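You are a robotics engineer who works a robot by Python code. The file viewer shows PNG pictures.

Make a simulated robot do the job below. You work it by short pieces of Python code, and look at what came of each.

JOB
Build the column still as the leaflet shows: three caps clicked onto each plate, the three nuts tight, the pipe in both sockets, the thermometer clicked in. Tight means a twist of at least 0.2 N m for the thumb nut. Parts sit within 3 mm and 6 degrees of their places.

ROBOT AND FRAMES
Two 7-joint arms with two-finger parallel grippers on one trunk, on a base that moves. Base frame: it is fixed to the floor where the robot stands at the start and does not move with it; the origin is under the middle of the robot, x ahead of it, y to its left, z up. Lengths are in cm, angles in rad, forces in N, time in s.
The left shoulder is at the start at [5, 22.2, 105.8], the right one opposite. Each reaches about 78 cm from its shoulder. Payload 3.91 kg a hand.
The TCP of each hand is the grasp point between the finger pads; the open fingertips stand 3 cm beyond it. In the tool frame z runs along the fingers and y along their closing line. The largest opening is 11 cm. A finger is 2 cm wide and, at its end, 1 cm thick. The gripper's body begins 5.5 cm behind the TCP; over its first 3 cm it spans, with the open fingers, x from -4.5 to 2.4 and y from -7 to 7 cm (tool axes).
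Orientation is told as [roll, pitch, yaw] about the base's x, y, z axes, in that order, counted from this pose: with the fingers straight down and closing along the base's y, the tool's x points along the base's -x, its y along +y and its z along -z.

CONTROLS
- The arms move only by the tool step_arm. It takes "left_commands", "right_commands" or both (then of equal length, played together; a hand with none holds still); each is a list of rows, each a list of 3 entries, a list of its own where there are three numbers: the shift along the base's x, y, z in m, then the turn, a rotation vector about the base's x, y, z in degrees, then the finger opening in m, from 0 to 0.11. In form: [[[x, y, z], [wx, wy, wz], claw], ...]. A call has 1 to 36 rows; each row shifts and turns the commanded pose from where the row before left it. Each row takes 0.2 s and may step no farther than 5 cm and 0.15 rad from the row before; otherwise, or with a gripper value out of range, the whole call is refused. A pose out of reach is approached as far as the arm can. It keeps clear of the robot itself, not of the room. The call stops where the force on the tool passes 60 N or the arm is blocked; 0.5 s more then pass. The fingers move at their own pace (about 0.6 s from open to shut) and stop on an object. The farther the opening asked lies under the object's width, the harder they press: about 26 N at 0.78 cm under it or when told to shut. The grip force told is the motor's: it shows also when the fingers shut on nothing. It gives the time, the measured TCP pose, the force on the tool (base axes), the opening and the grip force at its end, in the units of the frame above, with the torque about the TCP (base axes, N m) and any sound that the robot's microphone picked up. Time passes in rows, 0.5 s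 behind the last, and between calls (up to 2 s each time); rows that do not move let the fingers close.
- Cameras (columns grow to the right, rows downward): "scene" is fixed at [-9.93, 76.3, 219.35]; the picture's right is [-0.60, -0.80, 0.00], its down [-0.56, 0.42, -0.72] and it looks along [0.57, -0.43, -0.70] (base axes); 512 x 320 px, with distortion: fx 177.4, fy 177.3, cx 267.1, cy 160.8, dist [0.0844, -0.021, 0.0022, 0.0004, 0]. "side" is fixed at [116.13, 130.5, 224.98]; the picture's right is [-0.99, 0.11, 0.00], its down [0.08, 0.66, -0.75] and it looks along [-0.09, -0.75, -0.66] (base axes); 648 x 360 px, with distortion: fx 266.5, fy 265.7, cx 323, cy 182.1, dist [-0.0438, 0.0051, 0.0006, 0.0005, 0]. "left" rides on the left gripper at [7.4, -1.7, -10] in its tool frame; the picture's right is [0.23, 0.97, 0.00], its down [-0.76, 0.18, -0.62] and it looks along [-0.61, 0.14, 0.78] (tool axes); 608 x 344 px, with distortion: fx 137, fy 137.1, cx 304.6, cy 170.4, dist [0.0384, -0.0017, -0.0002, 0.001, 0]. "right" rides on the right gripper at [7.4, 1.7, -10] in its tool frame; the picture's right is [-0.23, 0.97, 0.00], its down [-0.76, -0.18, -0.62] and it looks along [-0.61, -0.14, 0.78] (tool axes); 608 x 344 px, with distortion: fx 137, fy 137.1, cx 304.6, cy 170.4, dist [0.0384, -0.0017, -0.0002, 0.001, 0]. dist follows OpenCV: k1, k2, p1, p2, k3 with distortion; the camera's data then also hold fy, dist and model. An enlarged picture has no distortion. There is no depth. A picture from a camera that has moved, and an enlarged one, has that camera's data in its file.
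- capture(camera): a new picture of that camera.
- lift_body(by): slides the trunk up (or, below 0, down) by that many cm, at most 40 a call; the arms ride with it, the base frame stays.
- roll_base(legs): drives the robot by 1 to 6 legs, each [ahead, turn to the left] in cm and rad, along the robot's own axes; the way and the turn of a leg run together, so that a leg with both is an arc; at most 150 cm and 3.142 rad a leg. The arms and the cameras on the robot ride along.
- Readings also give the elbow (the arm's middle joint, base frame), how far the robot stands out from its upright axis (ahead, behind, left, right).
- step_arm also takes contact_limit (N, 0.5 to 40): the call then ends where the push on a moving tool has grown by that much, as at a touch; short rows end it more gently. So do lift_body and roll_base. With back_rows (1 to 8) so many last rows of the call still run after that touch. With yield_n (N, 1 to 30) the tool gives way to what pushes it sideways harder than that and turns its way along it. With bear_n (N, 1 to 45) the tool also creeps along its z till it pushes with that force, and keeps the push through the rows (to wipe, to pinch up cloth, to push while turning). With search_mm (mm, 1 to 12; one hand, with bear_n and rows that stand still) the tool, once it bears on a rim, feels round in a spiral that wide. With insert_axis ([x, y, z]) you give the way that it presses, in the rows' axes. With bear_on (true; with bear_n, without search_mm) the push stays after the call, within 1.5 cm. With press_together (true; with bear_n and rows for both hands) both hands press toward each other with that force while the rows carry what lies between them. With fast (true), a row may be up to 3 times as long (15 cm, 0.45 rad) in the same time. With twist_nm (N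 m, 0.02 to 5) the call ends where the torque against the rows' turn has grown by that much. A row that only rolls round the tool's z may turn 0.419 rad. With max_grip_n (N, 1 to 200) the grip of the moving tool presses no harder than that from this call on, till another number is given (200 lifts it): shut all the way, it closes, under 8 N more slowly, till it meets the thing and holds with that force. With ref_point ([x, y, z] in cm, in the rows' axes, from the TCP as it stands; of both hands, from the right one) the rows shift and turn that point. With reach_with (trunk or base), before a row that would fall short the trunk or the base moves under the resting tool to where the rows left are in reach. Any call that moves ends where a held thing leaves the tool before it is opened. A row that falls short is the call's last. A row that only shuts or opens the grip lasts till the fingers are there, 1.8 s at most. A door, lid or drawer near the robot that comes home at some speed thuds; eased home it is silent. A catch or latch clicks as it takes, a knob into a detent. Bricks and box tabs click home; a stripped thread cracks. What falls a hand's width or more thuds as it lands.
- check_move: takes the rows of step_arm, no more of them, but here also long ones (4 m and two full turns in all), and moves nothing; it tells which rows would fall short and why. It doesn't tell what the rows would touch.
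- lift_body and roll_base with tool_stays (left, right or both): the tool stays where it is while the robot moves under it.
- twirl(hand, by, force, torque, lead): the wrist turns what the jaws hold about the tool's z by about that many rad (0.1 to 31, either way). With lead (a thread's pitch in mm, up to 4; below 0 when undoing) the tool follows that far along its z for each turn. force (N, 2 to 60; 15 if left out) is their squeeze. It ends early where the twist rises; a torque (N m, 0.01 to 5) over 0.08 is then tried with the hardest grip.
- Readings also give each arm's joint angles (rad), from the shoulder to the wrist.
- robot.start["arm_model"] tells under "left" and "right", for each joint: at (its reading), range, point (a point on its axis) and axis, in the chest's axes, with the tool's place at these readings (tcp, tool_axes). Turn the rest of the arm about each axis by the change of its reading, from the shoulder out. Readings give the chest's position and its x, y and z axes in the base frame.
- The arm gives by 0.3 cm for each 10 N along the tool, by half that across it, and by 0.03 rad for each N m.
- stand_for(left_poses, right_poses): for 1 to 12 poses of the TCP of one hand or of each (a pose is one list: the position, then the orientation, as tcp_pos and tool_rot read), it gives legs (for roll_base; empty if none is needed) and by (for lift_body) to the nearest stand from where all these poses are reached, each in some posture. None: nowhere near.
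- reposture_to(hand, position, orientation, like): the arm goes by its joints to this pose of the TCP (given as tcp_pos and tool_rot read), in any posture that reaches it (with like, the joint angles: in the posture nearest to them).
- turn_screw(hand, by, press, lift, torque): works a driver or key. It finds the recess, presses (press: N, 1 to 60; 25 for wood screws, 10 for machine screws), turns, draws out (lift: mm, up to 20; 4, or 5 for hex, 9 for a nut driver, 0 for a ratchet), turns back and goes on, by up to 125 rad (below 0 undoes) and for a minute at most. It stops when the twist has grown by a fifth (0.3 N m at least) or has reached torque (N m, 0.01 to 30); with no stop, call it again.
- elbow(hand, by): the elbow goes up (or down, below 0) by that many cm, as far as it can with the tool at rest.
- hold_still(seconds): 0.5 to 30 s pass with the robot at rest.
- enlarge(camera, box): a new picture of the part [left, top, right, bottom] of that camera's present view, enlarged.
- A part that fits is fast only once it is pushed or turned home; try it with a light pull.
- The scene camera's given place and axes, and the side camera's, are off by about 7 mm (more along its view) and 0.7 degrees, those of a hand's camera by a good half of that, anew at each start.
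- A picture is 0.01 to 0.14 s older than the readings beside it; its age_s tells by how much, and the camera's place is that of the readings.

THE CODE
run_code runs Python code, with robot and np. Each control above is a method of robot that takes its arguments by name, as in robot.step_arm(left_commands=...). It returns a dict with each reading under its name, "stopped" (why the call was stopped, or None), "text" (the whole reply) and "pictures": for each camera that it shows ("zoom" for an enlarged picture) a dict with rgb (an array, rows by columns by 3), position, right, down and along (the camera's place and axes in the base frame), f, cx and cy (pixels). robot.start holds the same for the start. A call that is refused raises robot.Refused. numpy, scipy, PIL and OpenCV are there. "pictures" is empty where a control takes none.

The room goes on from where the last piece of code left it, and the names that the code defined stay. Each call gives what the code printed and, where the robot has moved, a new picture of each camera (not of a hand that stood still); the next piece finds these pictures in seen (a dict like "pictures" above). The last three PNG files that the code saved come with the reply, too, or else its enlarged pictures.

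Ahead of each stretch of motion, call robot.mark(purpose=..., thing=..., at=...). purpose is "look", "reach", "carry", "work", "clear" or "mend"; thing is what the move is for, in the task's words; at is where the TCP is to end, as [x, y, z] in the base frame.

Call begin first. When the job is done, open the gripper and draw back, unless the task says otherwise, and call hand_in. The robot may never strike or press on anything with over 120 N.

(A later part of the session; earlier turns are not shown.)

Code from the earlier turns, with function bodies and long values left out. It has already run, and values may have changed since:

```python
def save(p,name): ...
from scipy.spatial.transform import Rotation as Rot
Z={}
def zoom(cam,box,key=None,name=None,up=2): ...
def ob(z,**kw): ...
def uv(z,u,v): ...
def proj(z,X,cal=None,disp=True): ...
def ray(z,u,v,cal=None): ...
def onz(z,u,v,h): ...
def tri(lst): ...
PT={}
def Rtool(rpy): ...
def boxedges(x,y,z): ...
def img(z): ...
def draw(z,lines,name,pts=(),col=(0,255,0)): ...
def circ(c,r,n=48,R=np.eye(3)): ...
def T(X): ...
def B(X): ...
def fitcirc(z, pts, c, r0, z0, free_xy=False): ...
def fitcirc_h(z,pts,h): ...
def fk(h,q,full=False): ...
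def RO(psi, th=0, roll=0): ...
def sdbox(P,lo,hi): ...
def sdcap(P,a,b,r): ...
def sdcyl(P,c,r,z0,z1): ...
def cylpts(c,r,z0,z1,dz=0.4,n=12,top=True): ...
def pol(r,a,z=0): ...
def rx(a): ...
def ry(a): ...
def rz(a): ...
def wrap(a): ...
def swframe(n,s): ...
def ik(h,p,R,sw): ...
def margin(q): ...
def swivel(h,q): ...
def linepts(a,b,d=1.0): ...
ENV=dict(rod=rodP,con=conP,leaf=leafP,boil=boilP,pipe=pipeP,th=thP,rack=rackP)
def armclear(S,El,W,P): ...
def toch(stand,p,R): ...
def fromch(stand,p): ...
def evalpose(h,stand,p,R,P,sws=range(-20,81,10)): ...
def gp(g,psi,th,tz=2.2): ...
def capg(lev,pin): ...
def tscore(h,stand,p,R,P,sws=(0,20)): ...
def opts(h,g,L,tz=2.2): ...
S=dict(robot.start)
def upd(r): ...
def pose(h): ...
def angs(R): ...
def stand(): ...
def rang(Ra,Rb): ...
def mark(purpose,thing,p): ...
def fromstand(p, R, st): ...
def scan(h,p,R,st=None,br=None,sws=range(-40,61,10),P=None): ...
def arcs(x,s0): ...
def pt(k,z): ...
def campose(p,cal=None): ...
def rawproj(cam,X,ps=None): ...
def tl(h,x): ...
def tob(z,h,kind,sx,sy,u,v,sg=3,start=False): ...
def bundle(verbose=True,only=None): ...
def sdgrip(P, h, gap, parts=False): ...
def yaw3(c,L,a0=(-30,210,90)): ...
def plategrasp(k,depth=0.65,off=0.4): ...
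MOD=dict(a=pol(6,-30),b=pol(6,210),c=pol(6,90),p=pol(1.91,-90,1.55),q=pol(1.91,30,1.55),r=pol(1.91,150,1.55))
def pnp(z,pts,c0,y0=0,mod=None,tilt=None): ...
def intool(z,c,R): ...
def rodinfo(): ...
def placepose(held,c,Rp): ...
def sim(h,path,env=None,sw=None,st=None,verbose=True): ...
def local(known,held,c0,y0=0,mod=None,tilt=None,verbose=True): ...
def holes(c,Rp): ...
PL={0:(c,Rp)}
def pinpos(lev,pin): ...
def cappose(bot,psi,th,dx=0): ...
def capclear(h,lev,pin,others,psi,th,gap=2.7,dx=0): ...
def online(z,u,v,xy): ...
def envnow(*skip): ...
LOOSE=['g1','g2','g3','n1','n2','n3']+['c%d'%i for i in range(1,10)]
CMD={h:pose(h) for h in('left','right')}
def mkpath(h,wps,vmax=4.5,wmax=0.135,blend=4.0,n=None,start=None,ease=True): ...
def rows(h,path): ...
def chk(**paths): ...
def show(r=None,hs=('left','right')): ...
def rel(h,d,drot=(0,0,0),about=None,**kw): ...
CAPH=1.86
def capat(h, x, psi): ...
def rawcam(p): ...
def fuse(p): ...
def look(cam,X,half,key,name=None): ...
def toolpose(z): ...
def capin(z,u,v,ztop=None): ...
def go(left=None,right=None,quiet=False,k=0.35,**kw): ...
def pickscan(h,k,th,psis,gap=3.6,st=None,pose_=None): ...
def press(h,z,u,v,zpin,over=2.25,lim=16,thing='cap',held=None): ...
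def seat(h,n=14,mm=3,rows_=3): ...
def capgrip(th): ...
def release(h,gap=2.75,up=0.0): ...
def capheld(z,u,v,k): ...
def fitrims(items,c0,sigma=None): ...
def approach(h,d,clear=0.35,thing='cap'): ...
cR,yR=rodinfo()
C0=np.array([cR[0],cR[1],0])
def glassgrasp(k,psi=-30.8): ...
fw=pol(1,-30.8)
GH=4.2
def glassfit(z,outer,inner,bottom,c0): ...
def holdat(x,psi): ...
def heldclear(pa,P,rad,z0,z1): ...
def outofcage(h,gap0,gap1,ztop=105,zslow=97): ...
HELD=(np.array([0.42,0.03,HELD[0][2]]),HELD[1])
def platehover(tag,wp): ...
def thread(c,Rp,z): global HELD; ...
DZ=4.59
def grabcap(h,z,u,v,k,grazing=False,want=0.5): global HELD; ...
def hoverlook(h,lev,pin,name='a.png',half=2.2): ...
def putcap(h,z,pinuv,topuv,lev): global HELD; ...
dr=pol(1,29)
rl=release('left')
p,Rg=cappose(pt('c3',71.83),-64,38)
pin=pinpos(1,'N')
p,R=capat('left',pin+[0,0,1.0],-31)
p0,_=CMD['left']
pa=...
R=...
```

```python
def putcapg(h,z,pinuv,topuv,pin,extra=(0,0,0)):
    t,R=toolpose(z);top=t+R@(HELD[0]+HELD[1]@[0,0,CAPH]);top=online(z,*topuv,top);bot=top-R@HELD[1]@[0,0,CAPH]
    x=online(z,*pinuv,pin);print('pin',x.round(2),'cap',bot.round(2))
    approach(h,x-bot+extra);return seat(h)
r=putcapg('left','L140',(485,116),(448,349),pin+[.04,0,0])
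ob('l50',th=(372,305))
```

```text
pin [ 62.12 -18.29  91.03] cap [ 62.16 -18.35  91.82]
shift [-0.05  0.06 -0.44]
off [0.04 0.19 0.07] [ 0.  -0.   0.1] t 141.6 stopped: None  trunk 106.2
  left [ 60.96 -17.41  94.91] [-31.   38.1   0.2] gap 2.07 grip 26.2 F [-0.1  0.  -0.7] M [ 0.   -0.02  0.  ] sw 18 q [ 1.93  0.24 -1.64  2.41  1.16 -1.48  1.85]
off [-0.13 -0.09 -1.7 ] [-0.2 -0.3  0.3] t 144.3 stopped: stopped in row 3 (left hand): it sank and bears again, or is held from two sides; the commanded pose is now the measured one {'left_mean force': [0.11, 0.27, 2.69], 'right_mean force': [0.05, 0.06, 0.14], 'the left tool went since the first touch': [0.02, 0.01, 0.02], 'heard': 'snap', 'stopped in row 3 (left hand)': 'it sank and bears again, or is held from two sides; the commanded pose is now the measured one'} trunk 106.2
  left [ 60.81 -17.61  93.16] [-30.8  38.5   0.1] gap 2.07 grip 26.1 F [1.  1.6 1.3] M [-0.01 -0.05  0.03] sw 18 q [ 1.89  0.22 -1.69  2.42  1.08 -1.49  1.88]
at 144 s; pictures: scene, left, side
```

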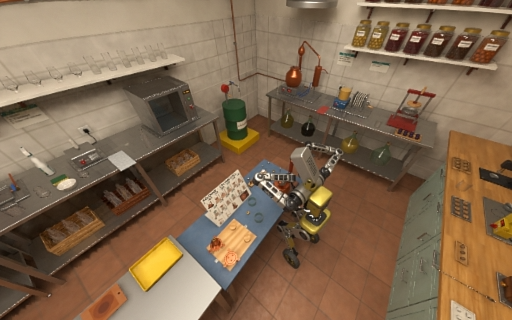

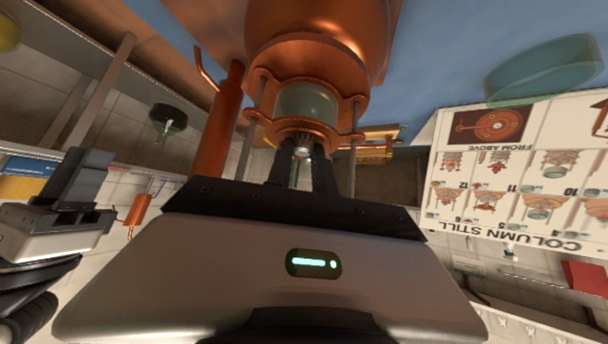

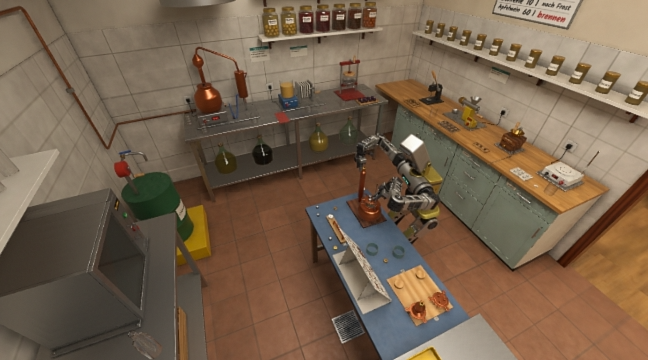

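```python
p0,R=CMD['left'];rl=release('left');mark('clear','cap',p0+[0,0,12])
PT['g3']=PT['g3']+[0,-.08,0];PT['g2']=PT['g2']+[0,-.08,0]
p,Rg=glassgrasp('g3');p=p+0.05*fw
pa=rl+mkpath('left',[(p0+[0,0,3],R,2.8,1.5),(np.r_[p0[:2],101],R,2.9,3.5),(np.r_[p0[:2]+[2,0],106],RO(-31,28),3.5),(np.array([68,-2,104]),RO(-31,8),7),(p+3.5*fw+[0,0,12],Rg,9.7),(p+1.5*fw+[0,0,4],Rg),(p,Rg,9.7,2)],blend=3,start=rl[-1])
sim('left',pa,{k:v for k,v in envnow('g3').items() if k!='col'})
if chk(left=pa):
    mark('reach','glass ring',p);r=go(left=pa)
    look('left',pt('g3',74.5),5.5,'l51');look('scene',C0+[0,0,90],7,'s15','b.png')
    draw('l51',[circ(pt('g3',71.88+GH),4.0),circ(pt('g3',71.88+GH),3.6),circ(pt('g3',71.88),4.0)],'a.png')
```

```text
left rows 22 unreachable 0; joint margin 0.10 [ 1.89  0.22 -1.69  2.42  1.08 -1.49  1.89] sw 18; arm clear 10.0 rod ; hand clear 1.5 rod
every row is in reach
off [ 0.1  -0.03 -0.14] [-0.3 -0.1 -0.1] t 149.1 stopped: None  trunk 105.9
  left [62.78 17.95 76.76] [-30.9   0.2  -0.2] gap 9.65 grip 0.1 F [-0.1 -0.1  0.7] M [ 0.02  0.01 -0.04] sw 11 q [ 1.28  1.58 -1.71  2.34  1.26 -1.26  0.42]
at 149 s; pictures: scene, left, side, b.png, a.png
```

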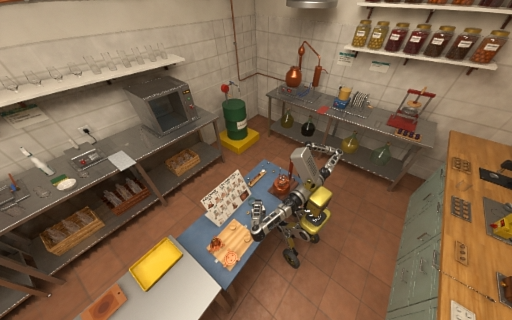

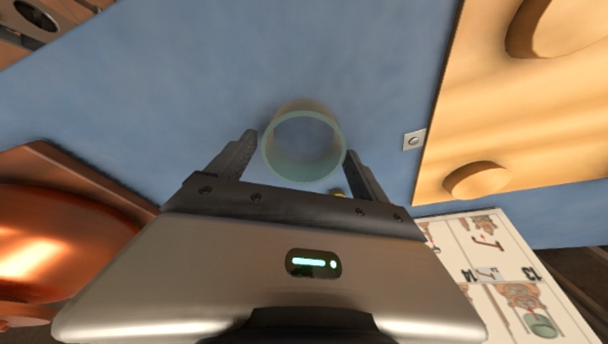

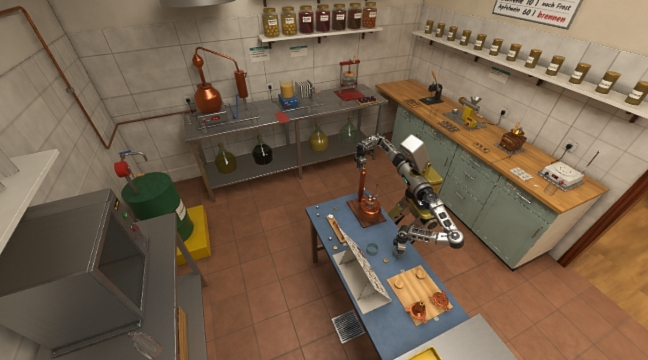

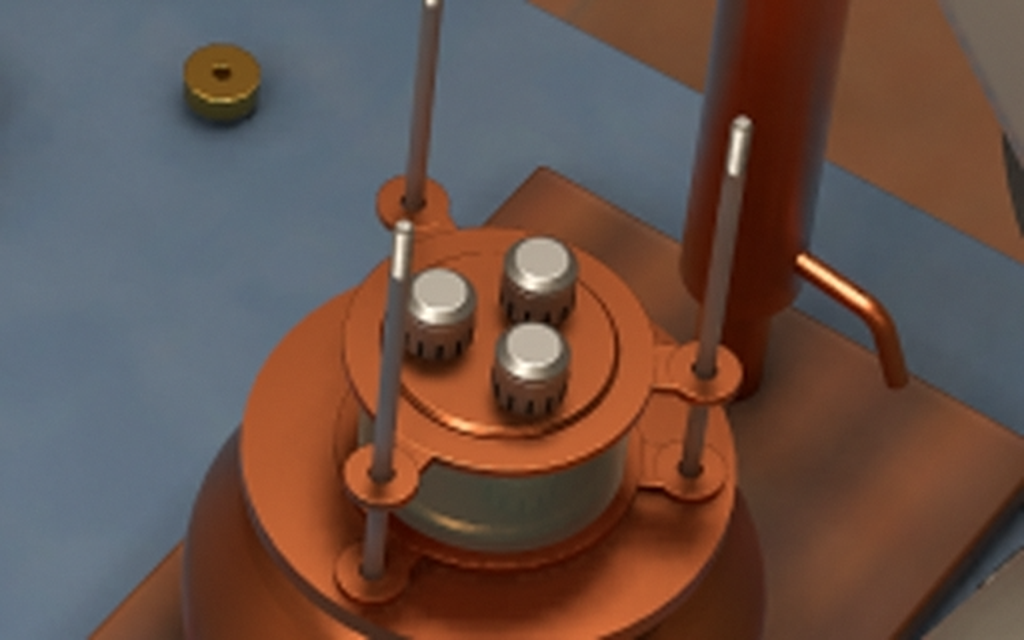

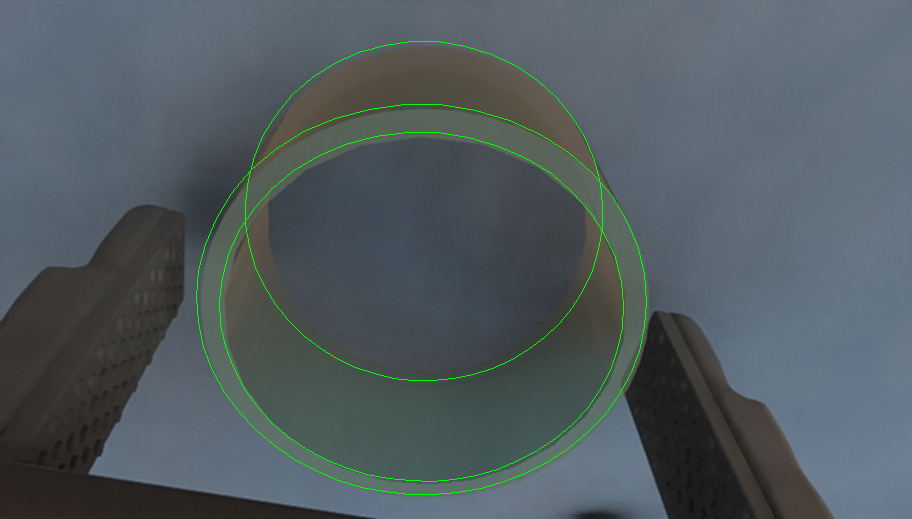

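```python
MODC={**MOD,'P':MOD['p']+[0,0,.64],'Q':MOD['q']+[0,0,.64],'Rr':MOD['r']+[0,0,.64]}
def glasscarry(z,x,k,lev,wp):
    global HELD
    t,R=toolpose(z);e=(x-t)@R;p0,Rc=CMD['left'];d=R[:,1]*e[1];print('held',e.round(2))
    r=go(left=[(p0+d,Rc,9.0),(p0+d,Rc,0.0)],max_grip_n=14);e[1]=0.015;HELD=(e,R.T);LOOSE.remove(k)
    tg=PL[lev][0];p,R=holdat(tg+[0,0,1.2],-30.8);p0,_=CMD['left']
    pa=mkpath('left',[(p0+wp,None),(np.r_[p[:2]+[2,16],107.5],R),(np.r_[p[:2],107.5],R),(np.r_[p[:2],102],R,None,2.5),(p,R,None,1.6)],blend=2.5)
    sim('left',pa,envnow());print(heldclear(pa,ENV['rod'],4,0,GH))
    if chk(left=pa):
        mark('carry','glass ring',p-[0,0,1.2]);r=go(left=pa);n='L%d'%S['time_s']
        look('left',tl('left',[.45,0,2.5]),5.8,n);Z[n]['up']=2;img(n).save('a.png');t,Rt=toolpose(n);b=t+Rt@HELD[0]
        print(n,{k:proj(n,tg+PL[lev][1]@MODC[k]).round().tolist() for k in('b','c','P','Q','Rr')})
        Q=proj(n,circ(b+[0,0,GH],4.0,720));print('top rim extent',Q.min(0).round(),Q.max(0).round())
x=glassfit('l51',[(422,109),(201,300),(648,302),(422,497)],[(420,137),(225,297),(430,483)],[(425,45)],pt('g3',71.88))
glasscarry('l51',x,'g3',1,2.5*fw+[0,0,8])
```

```text
fit [62.347 18.267 71.851] res 0.7
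held [ 0.56 -0.01  4.95]
off [0.05 0.07 0.08] [-0.2 -0.1 -0.1] t 150.5 stopped: None  trunk 105.9
  left [62.76 18.04 76.93] [-30.9   0.2  -0.2] gap 7.76 grip 12.3 F [-0.6 -0.2  0.2] M [ 0.02  0.02 -0.02] sw 11 q [ 1.28  1.57 -1.71  2.34  1.26 -1.26  0.42]
left rows 21 unreachable 0; joint margin 0.15 [-0.62  1.82  0.62  2.36  1.7  -1.41  0.54] sw 11; arm clear 9.9 rod ; hand clear 1.2 rod
1.677690320595846
every row is in reach
off [0.08 0.04 0.15] [ 0.   0.  -0.1] t 155.1 stopped: None  trunk 106.2
  left [ 64.25 -19.53  95.59] [-30.9   0.2  -0.1] gap 7.76 grip 12.7 F [ 0.2 -1.  -1. ] M [ 0.03 -0.02  0.  ] sw 12 q [ 1.87  0.18 -1.59  1.8   1.86 -1.53  1.23]
L155 {'b': [296.0, 50.0], 'c': [892.0, 195.0], 'P': [464.0, 374.0], 'Q': [647.0, 411.0], 'Rr': [594.0, 235.0]}
top rim extent [286. 158.] [855. 650.]
at 155 s; pictures: scene, left, side, a.png
```

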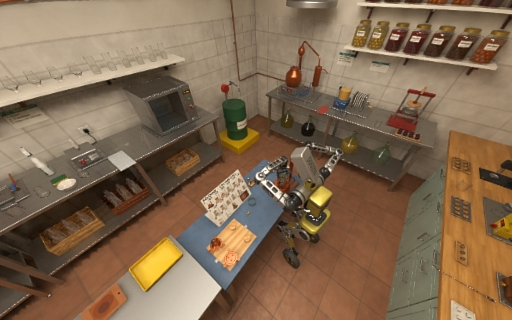

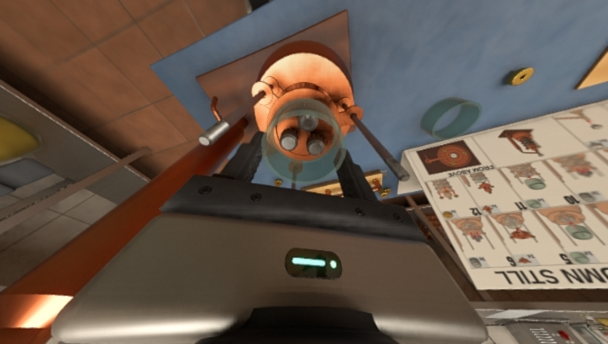

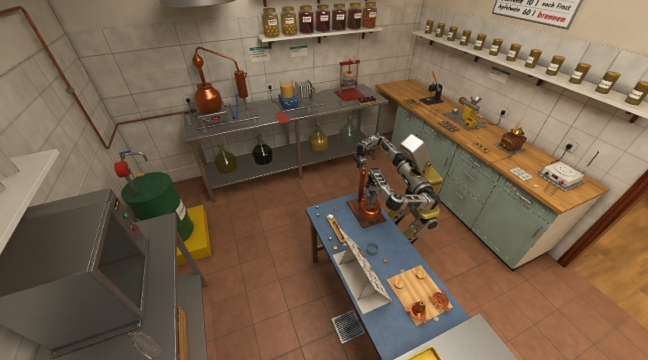

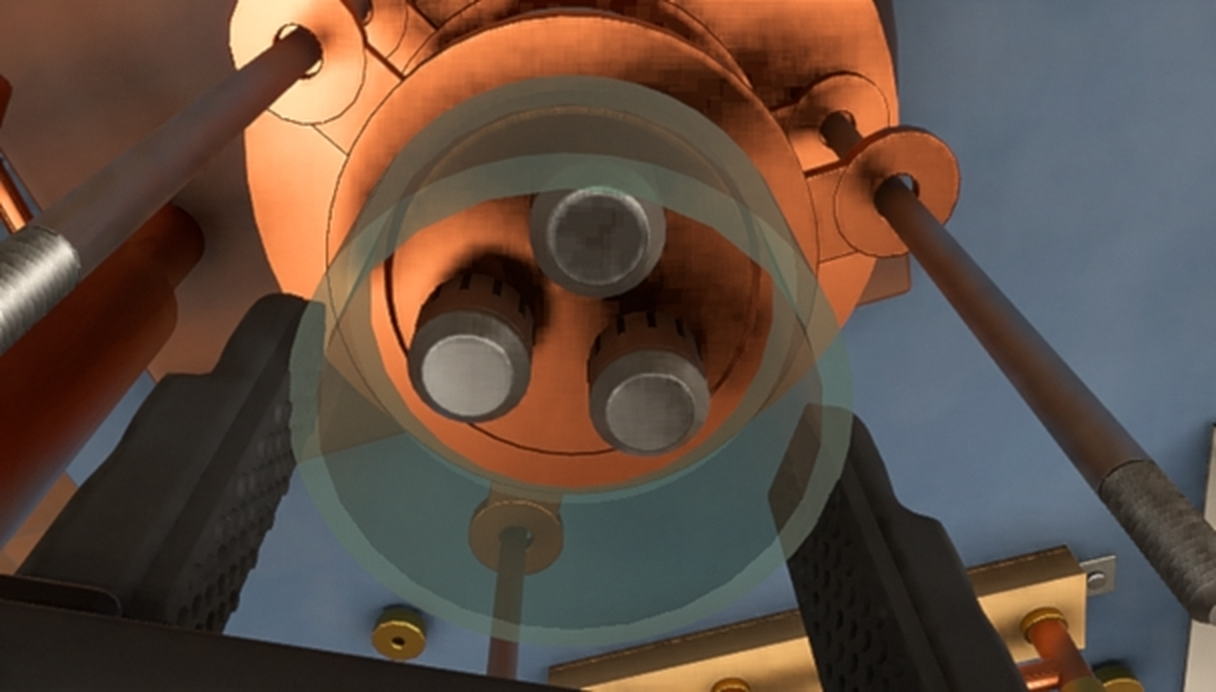

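```python
def putglass(z,feat,outer,inner,bottom,lev):
    c,Rp=local({},{z:feat},PL[lev][0],mod=MODC,tilt=0.05);t,Rt=toolpose(z)
    b=glassfit(z,outer,inner,bottom,t+Rt@HELD[0]);d=c-b;print('shift',d.round(2),'model',(t+Rt@HELD[0]).round(2))
    p0,R=CMD['left'];p1=p0+d
    pa=[(p0+d*[.8,.8,.12],R,0),(p0+d*[1,1,.35],R,0)]+[(p1+[0,0,s],R,0) for s in(.55,.35,.18,.03,-.12,-.27,-.4)]
    r=go(left=pa,contact_limit=5);t,Rt2=pose('left');print('ring bottom',(t+Rt2@((b-toolpose(z)[0])@Rt)).round(2),'plate',c.round(2))
putglass('L155',dict(b=(299,50),c=(896,194),P=(468,375),Q=(650,412),Rr=(598,237)),[(289,380),(853,395),(575,154),(575,645)],[(319,400),(823,420),(570,628)],[(575,75)],1)
```

```text
part [ 63.714 -19.238  89.336] rot [ 0.   0.  -0.9] res 0.7 pose noise [array([ 0., -0., -0.])]
fit [ 63.78  -19.259  90.481] res 1.1
shift [-0.07  0.02 -1.14] model [ 63.79 -19.27  90.61]
off [-0.03 -0.02  0.43] [ 0.   0.  -0.1] t 157.4 stopped: stopped in row 9 (left hand): the force on the tool changed by as much as was asked; the commanded pose now lies on the row's line, as far along as the tool got {'stopped in row 9 (left hand)': "the force on the tool changed by as much as was asked; the commanded pose now lies on the row's line, as far along as the tool got"} trunk 106.2
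  left [ 64.1  -19.56  94.38] [-30.9   0.2  -0.1] gap 7.76 grip 13.1 F [ 0.4 -0.2  0.7] M [ 0.04 -0.02  0.  ] sw 12 q [ 1.85  0.18 -1.61  1.82  1.84 -1.51  1.24]
ring bottom [ 63.63 -19.27  89.3 ] plate [ 63.71 -19.24  89.34]
at 157 s; pictures: scene, left, side
```

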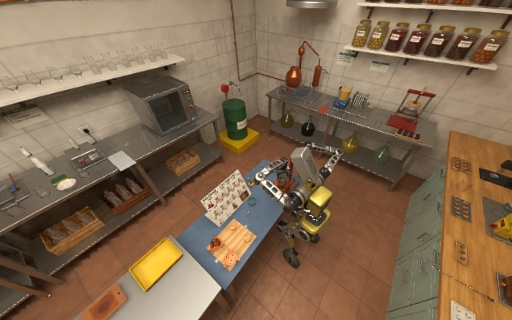

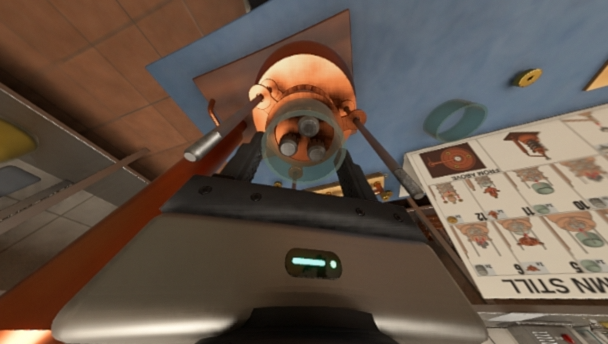

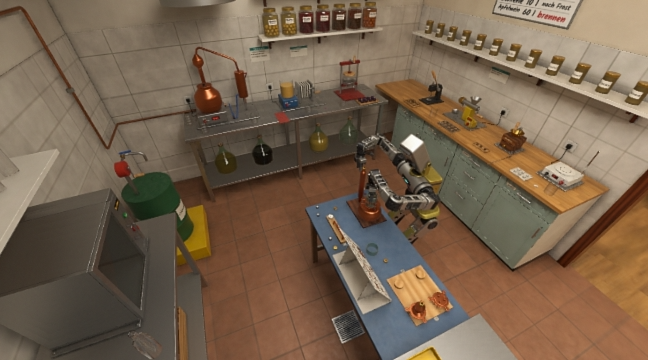

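```python
p0,R=CMD['left'];mark('clear','glass ring',p0+[0,0,11])
rl,w=outofcage('left',8.8,9.2)
p,Rg=plategrasp('P3',0.9,0.45);print(p,angs(Rg))
pa=rl+mkpath('left',w+[(np.r_[p0[:2]+[4,15],105],Rg,10),(np.array([65,30,96]),Rg),(p+[0,-3,12],Rg,10.5),(p+[0,0,5],Rg),(p,Rg,10.5,2)],blend=3,start=rl[-1])
sim('left',pa,{k:v for k,v in envnow().items() if k not in('board','col')})
if chk(left=pa):
    mark('reach','third plate',p);r=go(left=pa,max_grip_n=200)
    look('left',PT['P3'],6.5,'l52');Z['l52']['up']=2;img('l52').save('a.png');print({k:proj('l52',PT['P3'+k]).round().tolist() for k in 'abcpqr'})
    look('scene',C0+[0,0,91],7,'s16');draw('s16',[circ(PL[1][0],4.0),circ(PL[1][0]+[0,0,GH],4.0)],'b.png')
```

```text
[59.098 55.263 76.555] [-29.606  -0.      0.   ]
left rows 29 unreachable 0; joint margin 0.31 [-0.09  1.95  0.4   2.2   2.04 -1.58  0.36] sw 12; arm clear 9.0 rod ; hand clear 0.8 rod
every row is in reach
off [ 0.02 -0.15  0.12] [0.2 0.1 0.2] t 163.8 stopped: None  trunk 105.9
  left [59.12 55.12 76.67] [-29.4  -0.2   0.1] gap 10.46 grip 0.0 F [-0.5 -0.1  0.9] M [ 0.02 -0.03 -0.02] sw 14 q [ 1.66  1.89 -1.98  1.23  1.65 -1.26 -1.03]
{'a': [513.0, 612.0], 'b': [285.0, 163.0], 'c': [896.0, 305.0], 'p': [466.0, 467.0], 'q': [645.0, 498.0], 'r': [594.0, 340.0]}
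at 164 s; pictures: scene, left, side, a.png, b.png
```

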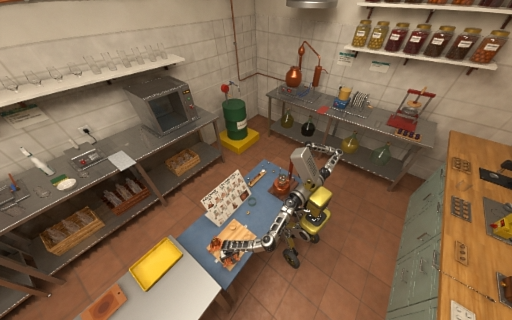

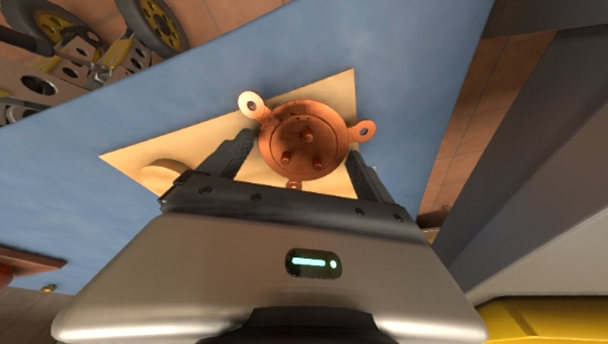

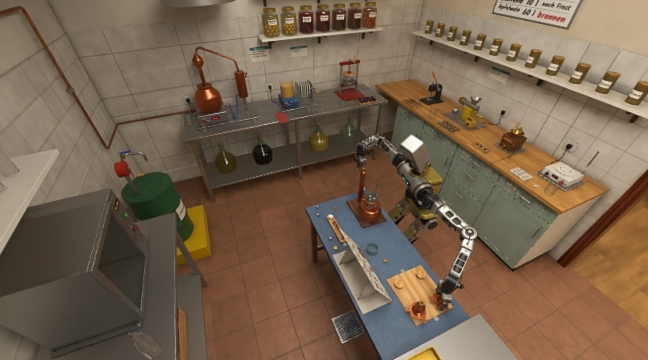

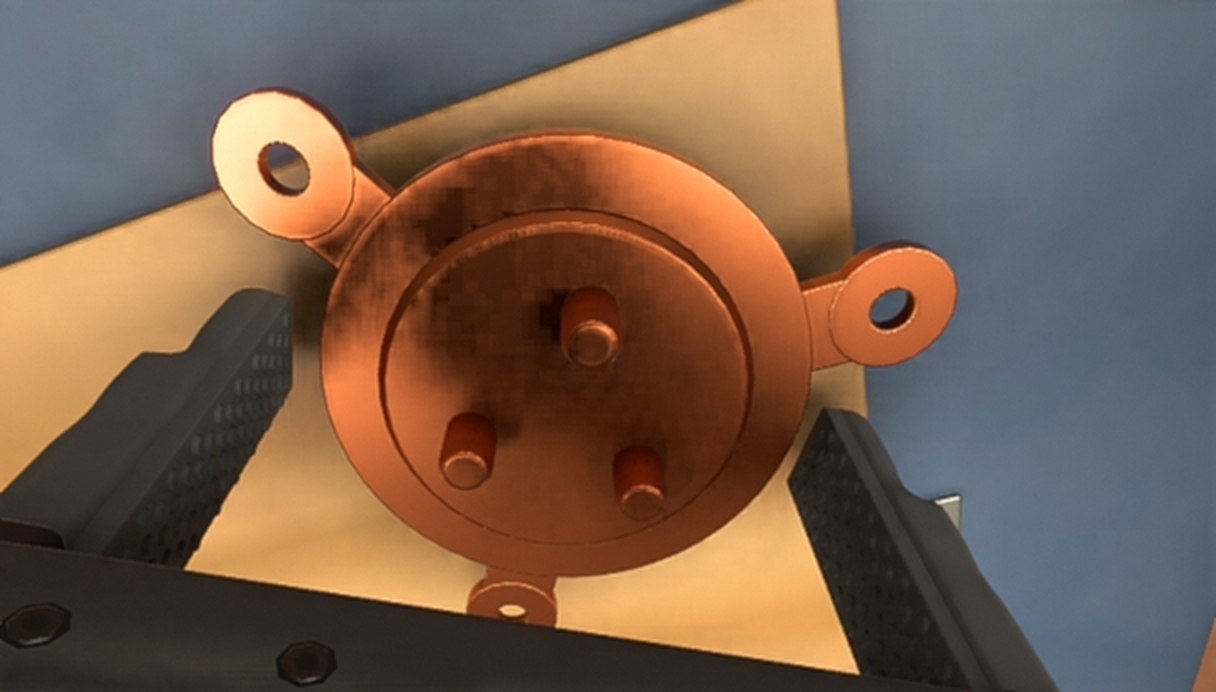

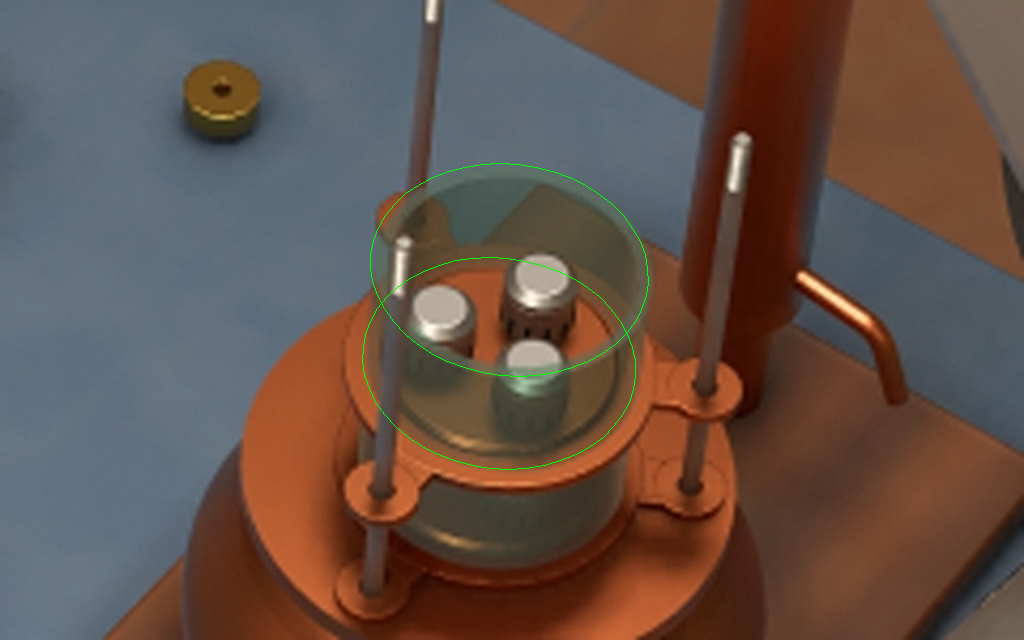

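```python
c,Rp=local({},{'l52':dict(a=(512,611),b=(284,168),c=(892,308),p=(464,468),q=(642,501),r=(591,344))},PT['P3'],tilt=0.1)
t,R=toolpose('l52');HELD=((c-t)@R,R.T@Rp);print(HELD[0])
p0,R=CMD['left'];p1=p0+R[:,1]*HELD[0][1]
r=go(left=[(p1,R,10.1),(p1,R,0.0)])
HELD=(np.array([HELD[0][0],0.02,HELD[0][2]]),HELD[1])
ENV['board']=np.vstack([cylpts(PT['H'],4.6,74,74.5,1,16)]+[cylpts(PT['H'+x],1.1,74,74.5,1,6) for x in 'abc'])
ENV['col']=cylpts(C0,4.0,85,93.5,1,20)
platehover('third plate',[(np.array([66,28,96.]),None)])
```

```text
part [58.767 55.416 74.389] rot [0.03 0.02 0.42] res 0.8 pose noise [array([-0., -0.,  0.])]
[0.428 0.016 2.273]
off [-0.01 -0.09  0.03] [0.1 0.1 0.1] t 164.9 stopped: None  trunk 105.9
  left [59.1  55.13 76.63] [-29.4  -0.2   0.1] gap 9.09 grip 26.1 F [-1.  -0.3  2.3] M [ 0.    0.04 -0.02] sw 15 q [ 1.66  1.89 -1.98  1.23  1.65 -1.25 -1.04]
left rows 27 unreachable 0; joint margin 0.31 [ 2.08  0.22 -1.48  1.68  2.09 -1.7   1.14] sw 15; arm clear 13.5 head ; hand clear 3.1 rod
plate clear 1.1000000000000045
every row is in reach
off [-0.11  0.07 -0.2 ] [ 0.  -0.   0.2] t 170.8 stopped: None  trunk 106.1
  left [ 63.94 -19.44 104.07] [-30.4  -0.1   0.1] gap 9.09 grip 26.4 F [ 0.1  0.2 -3.4] M [-0.03  0.01  0.  ] sw 13 q [ 2.01  0.17 -1.47  1.68  2.03 -1.68  1.18]
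170
at 171 s; pictures: scene, left, side, a.png, b.png, c.png
```

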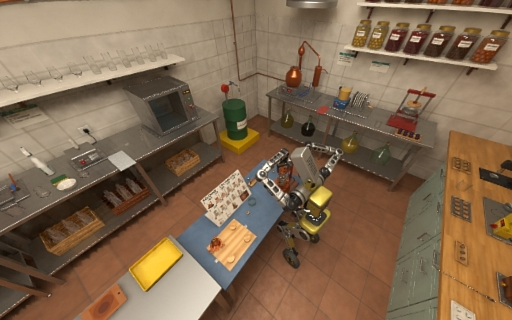

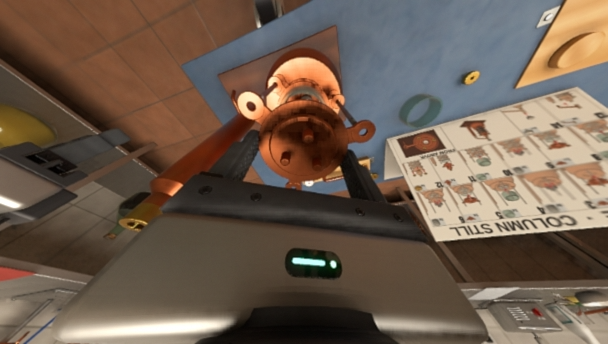

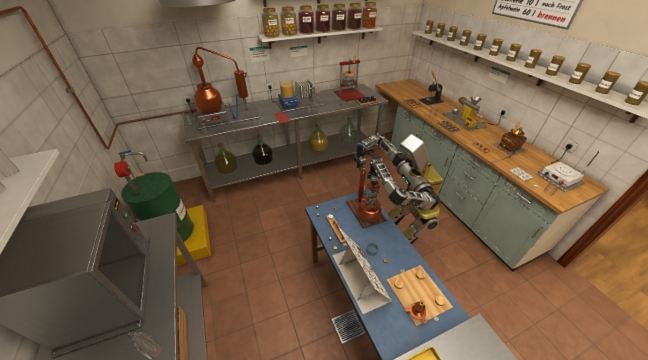

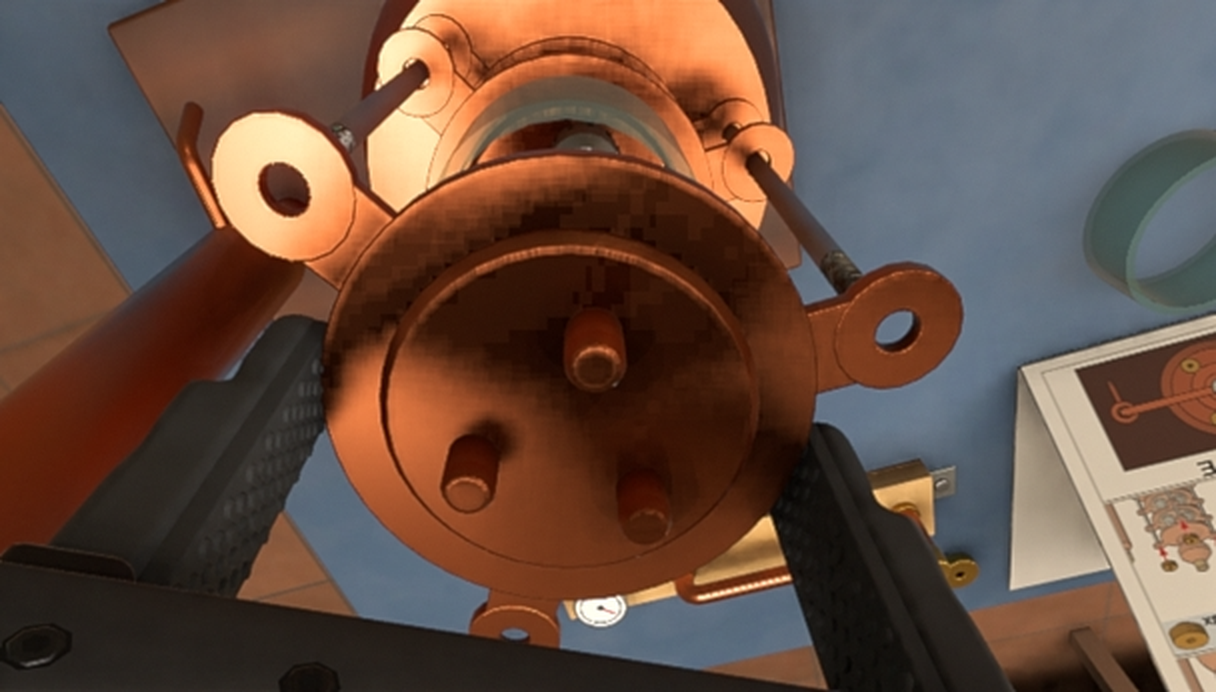

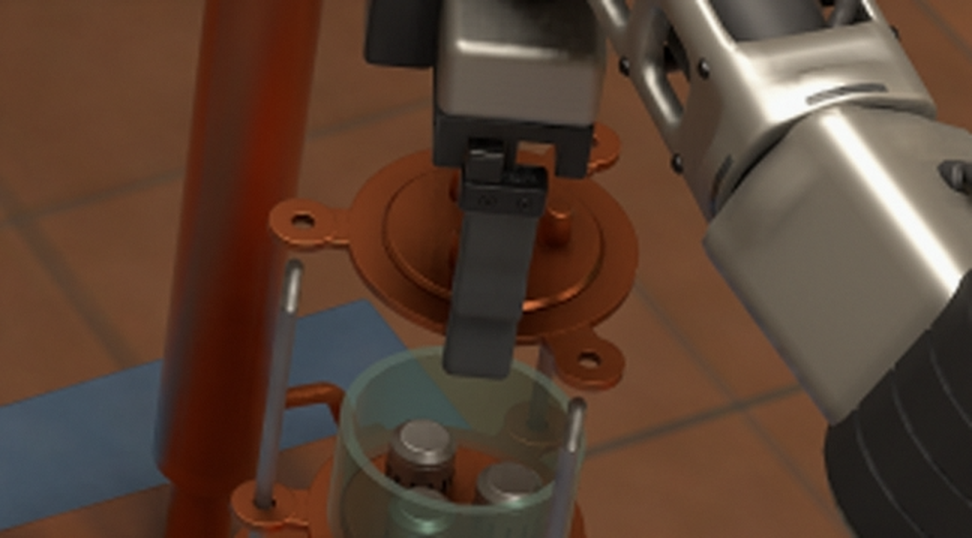

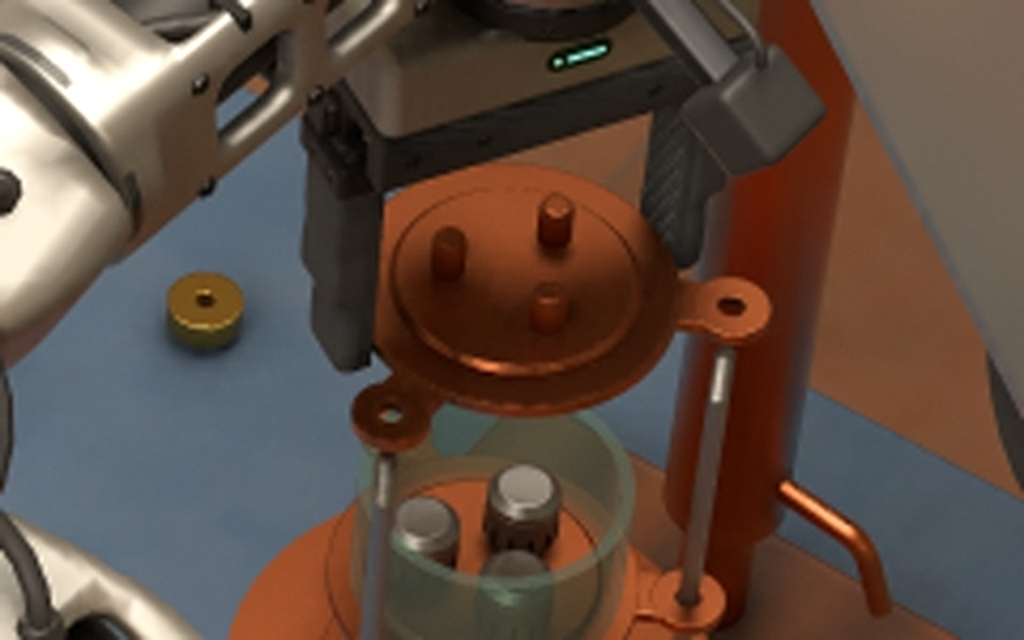

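```python
PT['rC1']=pt('rC',89.3);PT['rB1']=pt('rB',89.3)
c,Rp=local({'L170':dict(rC1=(416,73),rB1=(757,163),scr3=(942,483),n3=(958,571),th=(601,608))},
 {'L170':dict(a=(515,634),b=(284,189),c=(898,331),p=(467,492),q=(645,527),r=(595,369)),'D170':dict(a=(302,220),c=(589,359)),'S170':dict(b=(731,306),c=(390,413),p=(556,205),q=(449,237),r=(548,293))},C0+[0,0,102])
holes(c,Rp)
def thread(c,Rp,z,hold='left'):
    t,Rt=toolpose(z);global HELD;HELD=((c-t)@Rt,Rt.T@Rp)
    Q=Rot.from_rotvec(Rot.from_matrix(rz(np.radians(yR))@Rp.T).as_rotvec()*[.5,.5,1]).as_matrix()
    p0,R=CMD['left'];R1=Q@R;p1=p0+(C0+[0,0,100.5]-c)-(R1-R)@HELD[0];d=p1-p0;print('shift',d.round(2),'held',HELD[0])
    pa=[(p0+d*[.7,.7,.15],R1,0),(p0+d*[1,1,.4],R1,0),(p1+[0,0,.45],R1,0)]+[(p1-[0,0,s],R1,0) for s in(-.15,.1,.35,.6,1.0,1.4)]
    return go(left=pa,contact_limit=5)
if np.linalg.norm((c-C0)[:2])<0.5:
    r=thread(c,Rp,'L170');look('left',tl('left',[0.4,0,2.4]),6.8,'l53');Z['l53']['up']=2;img('l53').save('a.png')
```

```text
part [ 63.648 -19.195 101.959] rot [ 0.12  0.5  -0.65] res 2.0 pose noise [array([-0.02,  0.06,  0.05])]
hole - tip [array([-0.03,  0.06,  1.78]), array([-0.02,  0.11,  1.92]), array([-0.08,  0.08,  1.88])]
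shift [ 0.03 -0.08 -1.46] held [ 0.385 -0.003  2.195]
off [-0.02  0.03  0.08] [0.1 0.3 0.2] t 172.9 stopped: None  trunk 106.1
  left [ 64.03 -19.54 101.42] [-30.4  -0.2   0.1] gap 9.09 grip 25.9 F [-0.5  0.5 -4.8] M [-0.02 -0.02 -0.01] sw 12 q [ 1.96  0.17 -1.51  1.73  1.98 -1.64  1.2 ]
at 173 s; pictures: scene, left, side, a.png
```

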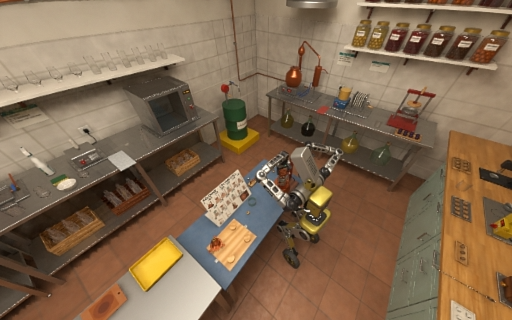

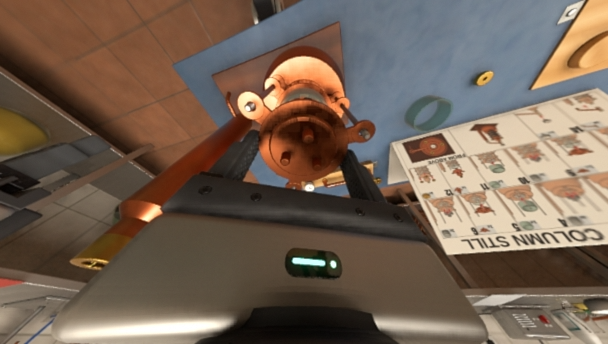

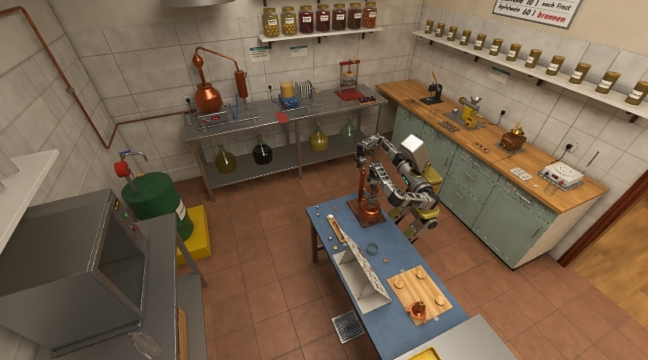

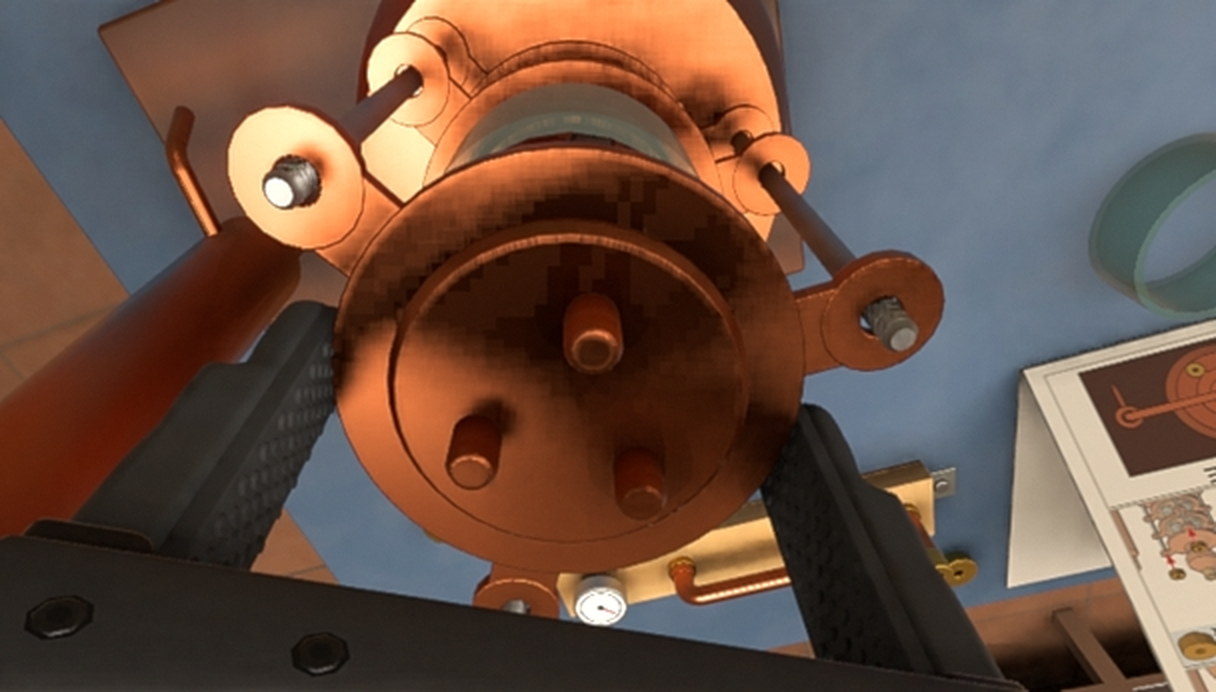

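```python
ob('l53',rC=(279,192),rB=(903,338),th=(601,607))
p0,R=CMD['left'];zt=PL[1][0][2]+DZ+HELD[0][2];print(zt)
pa=mkpath('left',[(np.r_[p0[:2],zt+.6],None,None,0.8),(np.r_[p0[:2],zt-.5],None,None,.22)],ease=False)
r=go(left=pa,contact_limit=9)
t,Rt=pose('left');print(t+Rt@HELD[0])
PL[2]=(PL[1][0]+[0,0,DZ],PL[1][1]);ENV['col']=cylpts(C0,4.6,85,93.9,1,20)
for a,b in((-30,22),(-25,25),(-20,28),(-35,25)): pickscan('left','c6',b,(a,))
for k in('c1','c2'):
    for b in(25,32,40): pickscan('right',k,b,(-20,0,20))
```

```text
96.07187901653359
off [0.03 0.15 0.51] [-0.1 -0.2  0.1] t 176.3 stopped: stopped in row 11 (left hand): the force on the tool changed by as much as was asked; the commanded pose now lies on the row's line, as far along as the tool got {'stopped in row 11 (left hand)': "the force on the tool changed by as much as was asked; the commanded pose now lies on the row's line, as far along as the tool got"} trunk 106.1
  left [ 64.07 -19.41  96.08] [-30.4   0.2   0.1] gap 9.08 grip 25.9 F [ 0.3  0.8 -2.7] M [-0.02 -0.08  0.02] sw 13 q [ 1.89  0.18 -1.59  1.8   1.88 -1.54  1.24]
[ 63.743 -19.216  93.883]
c6 -30 hand 1.5 pipe d=57 -10:0.55(j2)/4 5:0.55(j2)/4 20:0.53(j2)/4 35:0.36(j3)/5
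c6 -25 hand 1.2 pipe d=56 -10:0.60(j2)/5 5:0.60(j2)/5 20:0.58(j2)/5 35:0.35(j3)/5
c6 -20 hand 1.0 pipe d=55 -10:0.64(j2)/6 5:0.64(j2)/6 20:0.60(j3)/6 35:0.34(j3)/6
c6 -35 hand 1.1 pipe d=57 -10:0.61(j2)/3 5:0.61(j2)/3 20:0.59(j2)/4 35:0.35(j3)/4
c1 -20 hand 4.2 c2 d=58 -10:0.48(j7)/0 5:0.49(j4)/0 20:0.49(j4)/-0 35:0.36(j3)/-1
c1 0 hand 4.3 c2 d=57 -10:0.02(j7)/2 5:0.04(j7)/2 20:0.03(j7)/2 35:-0.00(j7)/1
c1 20 hand 4.4 c2 d=58 -10:0.28(j4)/0 5:0.28(j4)/0 20:0.28(j4)/0 35:0.28(j4)/-0
c1 -20 hand 4.2 c2 d=56 -10:0.62(j5)/3 5:0.71(j2)/3 20:0.61(j3)/3 35:0.35(j3)/2
c1 0 hand 4.3 c2 d=56 -10:0.19(j7)/5 5:0.24(j7)/5 20:0.26(j7)/5 35:0.23(j7)/4
c1 20 hand 4.4 c2 d=57 -10:0.19(j7)/6 5:0.19(j7)/6 20:0.23(j7)/5 35:0.31(j7)/4
c1 -20 hand 2.8 n1 d=54 -10:0.41(j5)/3 5:0.57(j5)/3 20:0.60(j3)/3 35:0.33(j3)/3
c1 0 hand 4.3 c2 d=54 -10:0.36(j7)/6 5:0.46(j7)/6 20:0.54(j7)/6 35:0.33(j3)/6
c1 20 hand 4.4 c2 d=55 -10:0.14(j7)/8 5:0.15(j7)/8 20:0.21(j7)/8 35:0.35(j7)/7
c2 -20 hand 3.8 th too far
c2 0 hand 3.1 th too far
c2 20 hand 3.4 rack too far
c2 -20 hand 2.9 th d=58 -10:0.37(j4)/-5 5:0.37(j4)/-5 20:0.37(j4)/-6 35:0.34(j3)/-6
c2 0 hand 2.4 th d=57 -10:0.23(j7)/-2 5:0.26(j7)/-2 20:0.27(j7)/-2 35:0.25(j7)/-3
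c2 20 hand 3.2 rack d=58 -10:0.16(j7)/-2 5:0.16(j7)/-2 20:0.19(j7)/-2 35:0.24(j7)/-3
c2 -20 hand 1.8 th d=57 -10:0.42(j5)/-3 5:0.51(j2)/-3 20:0.48(j2)/-3 35:0.33(j3)/-4
c2 0 hand 1.6 th d=56 -10:0.46(j7)/0 5:0.55(j7)/1 20:0.60(j3)/0 35:0.34(j3)/-0
c2 20 hand 2.9 n1 d=57 -10:0.01(j7)/2 5:0.00(j7)/2 20:0.04(j7)/2 35:0.14(j7)/1
at 176 s; pictures: scene, left, side
```

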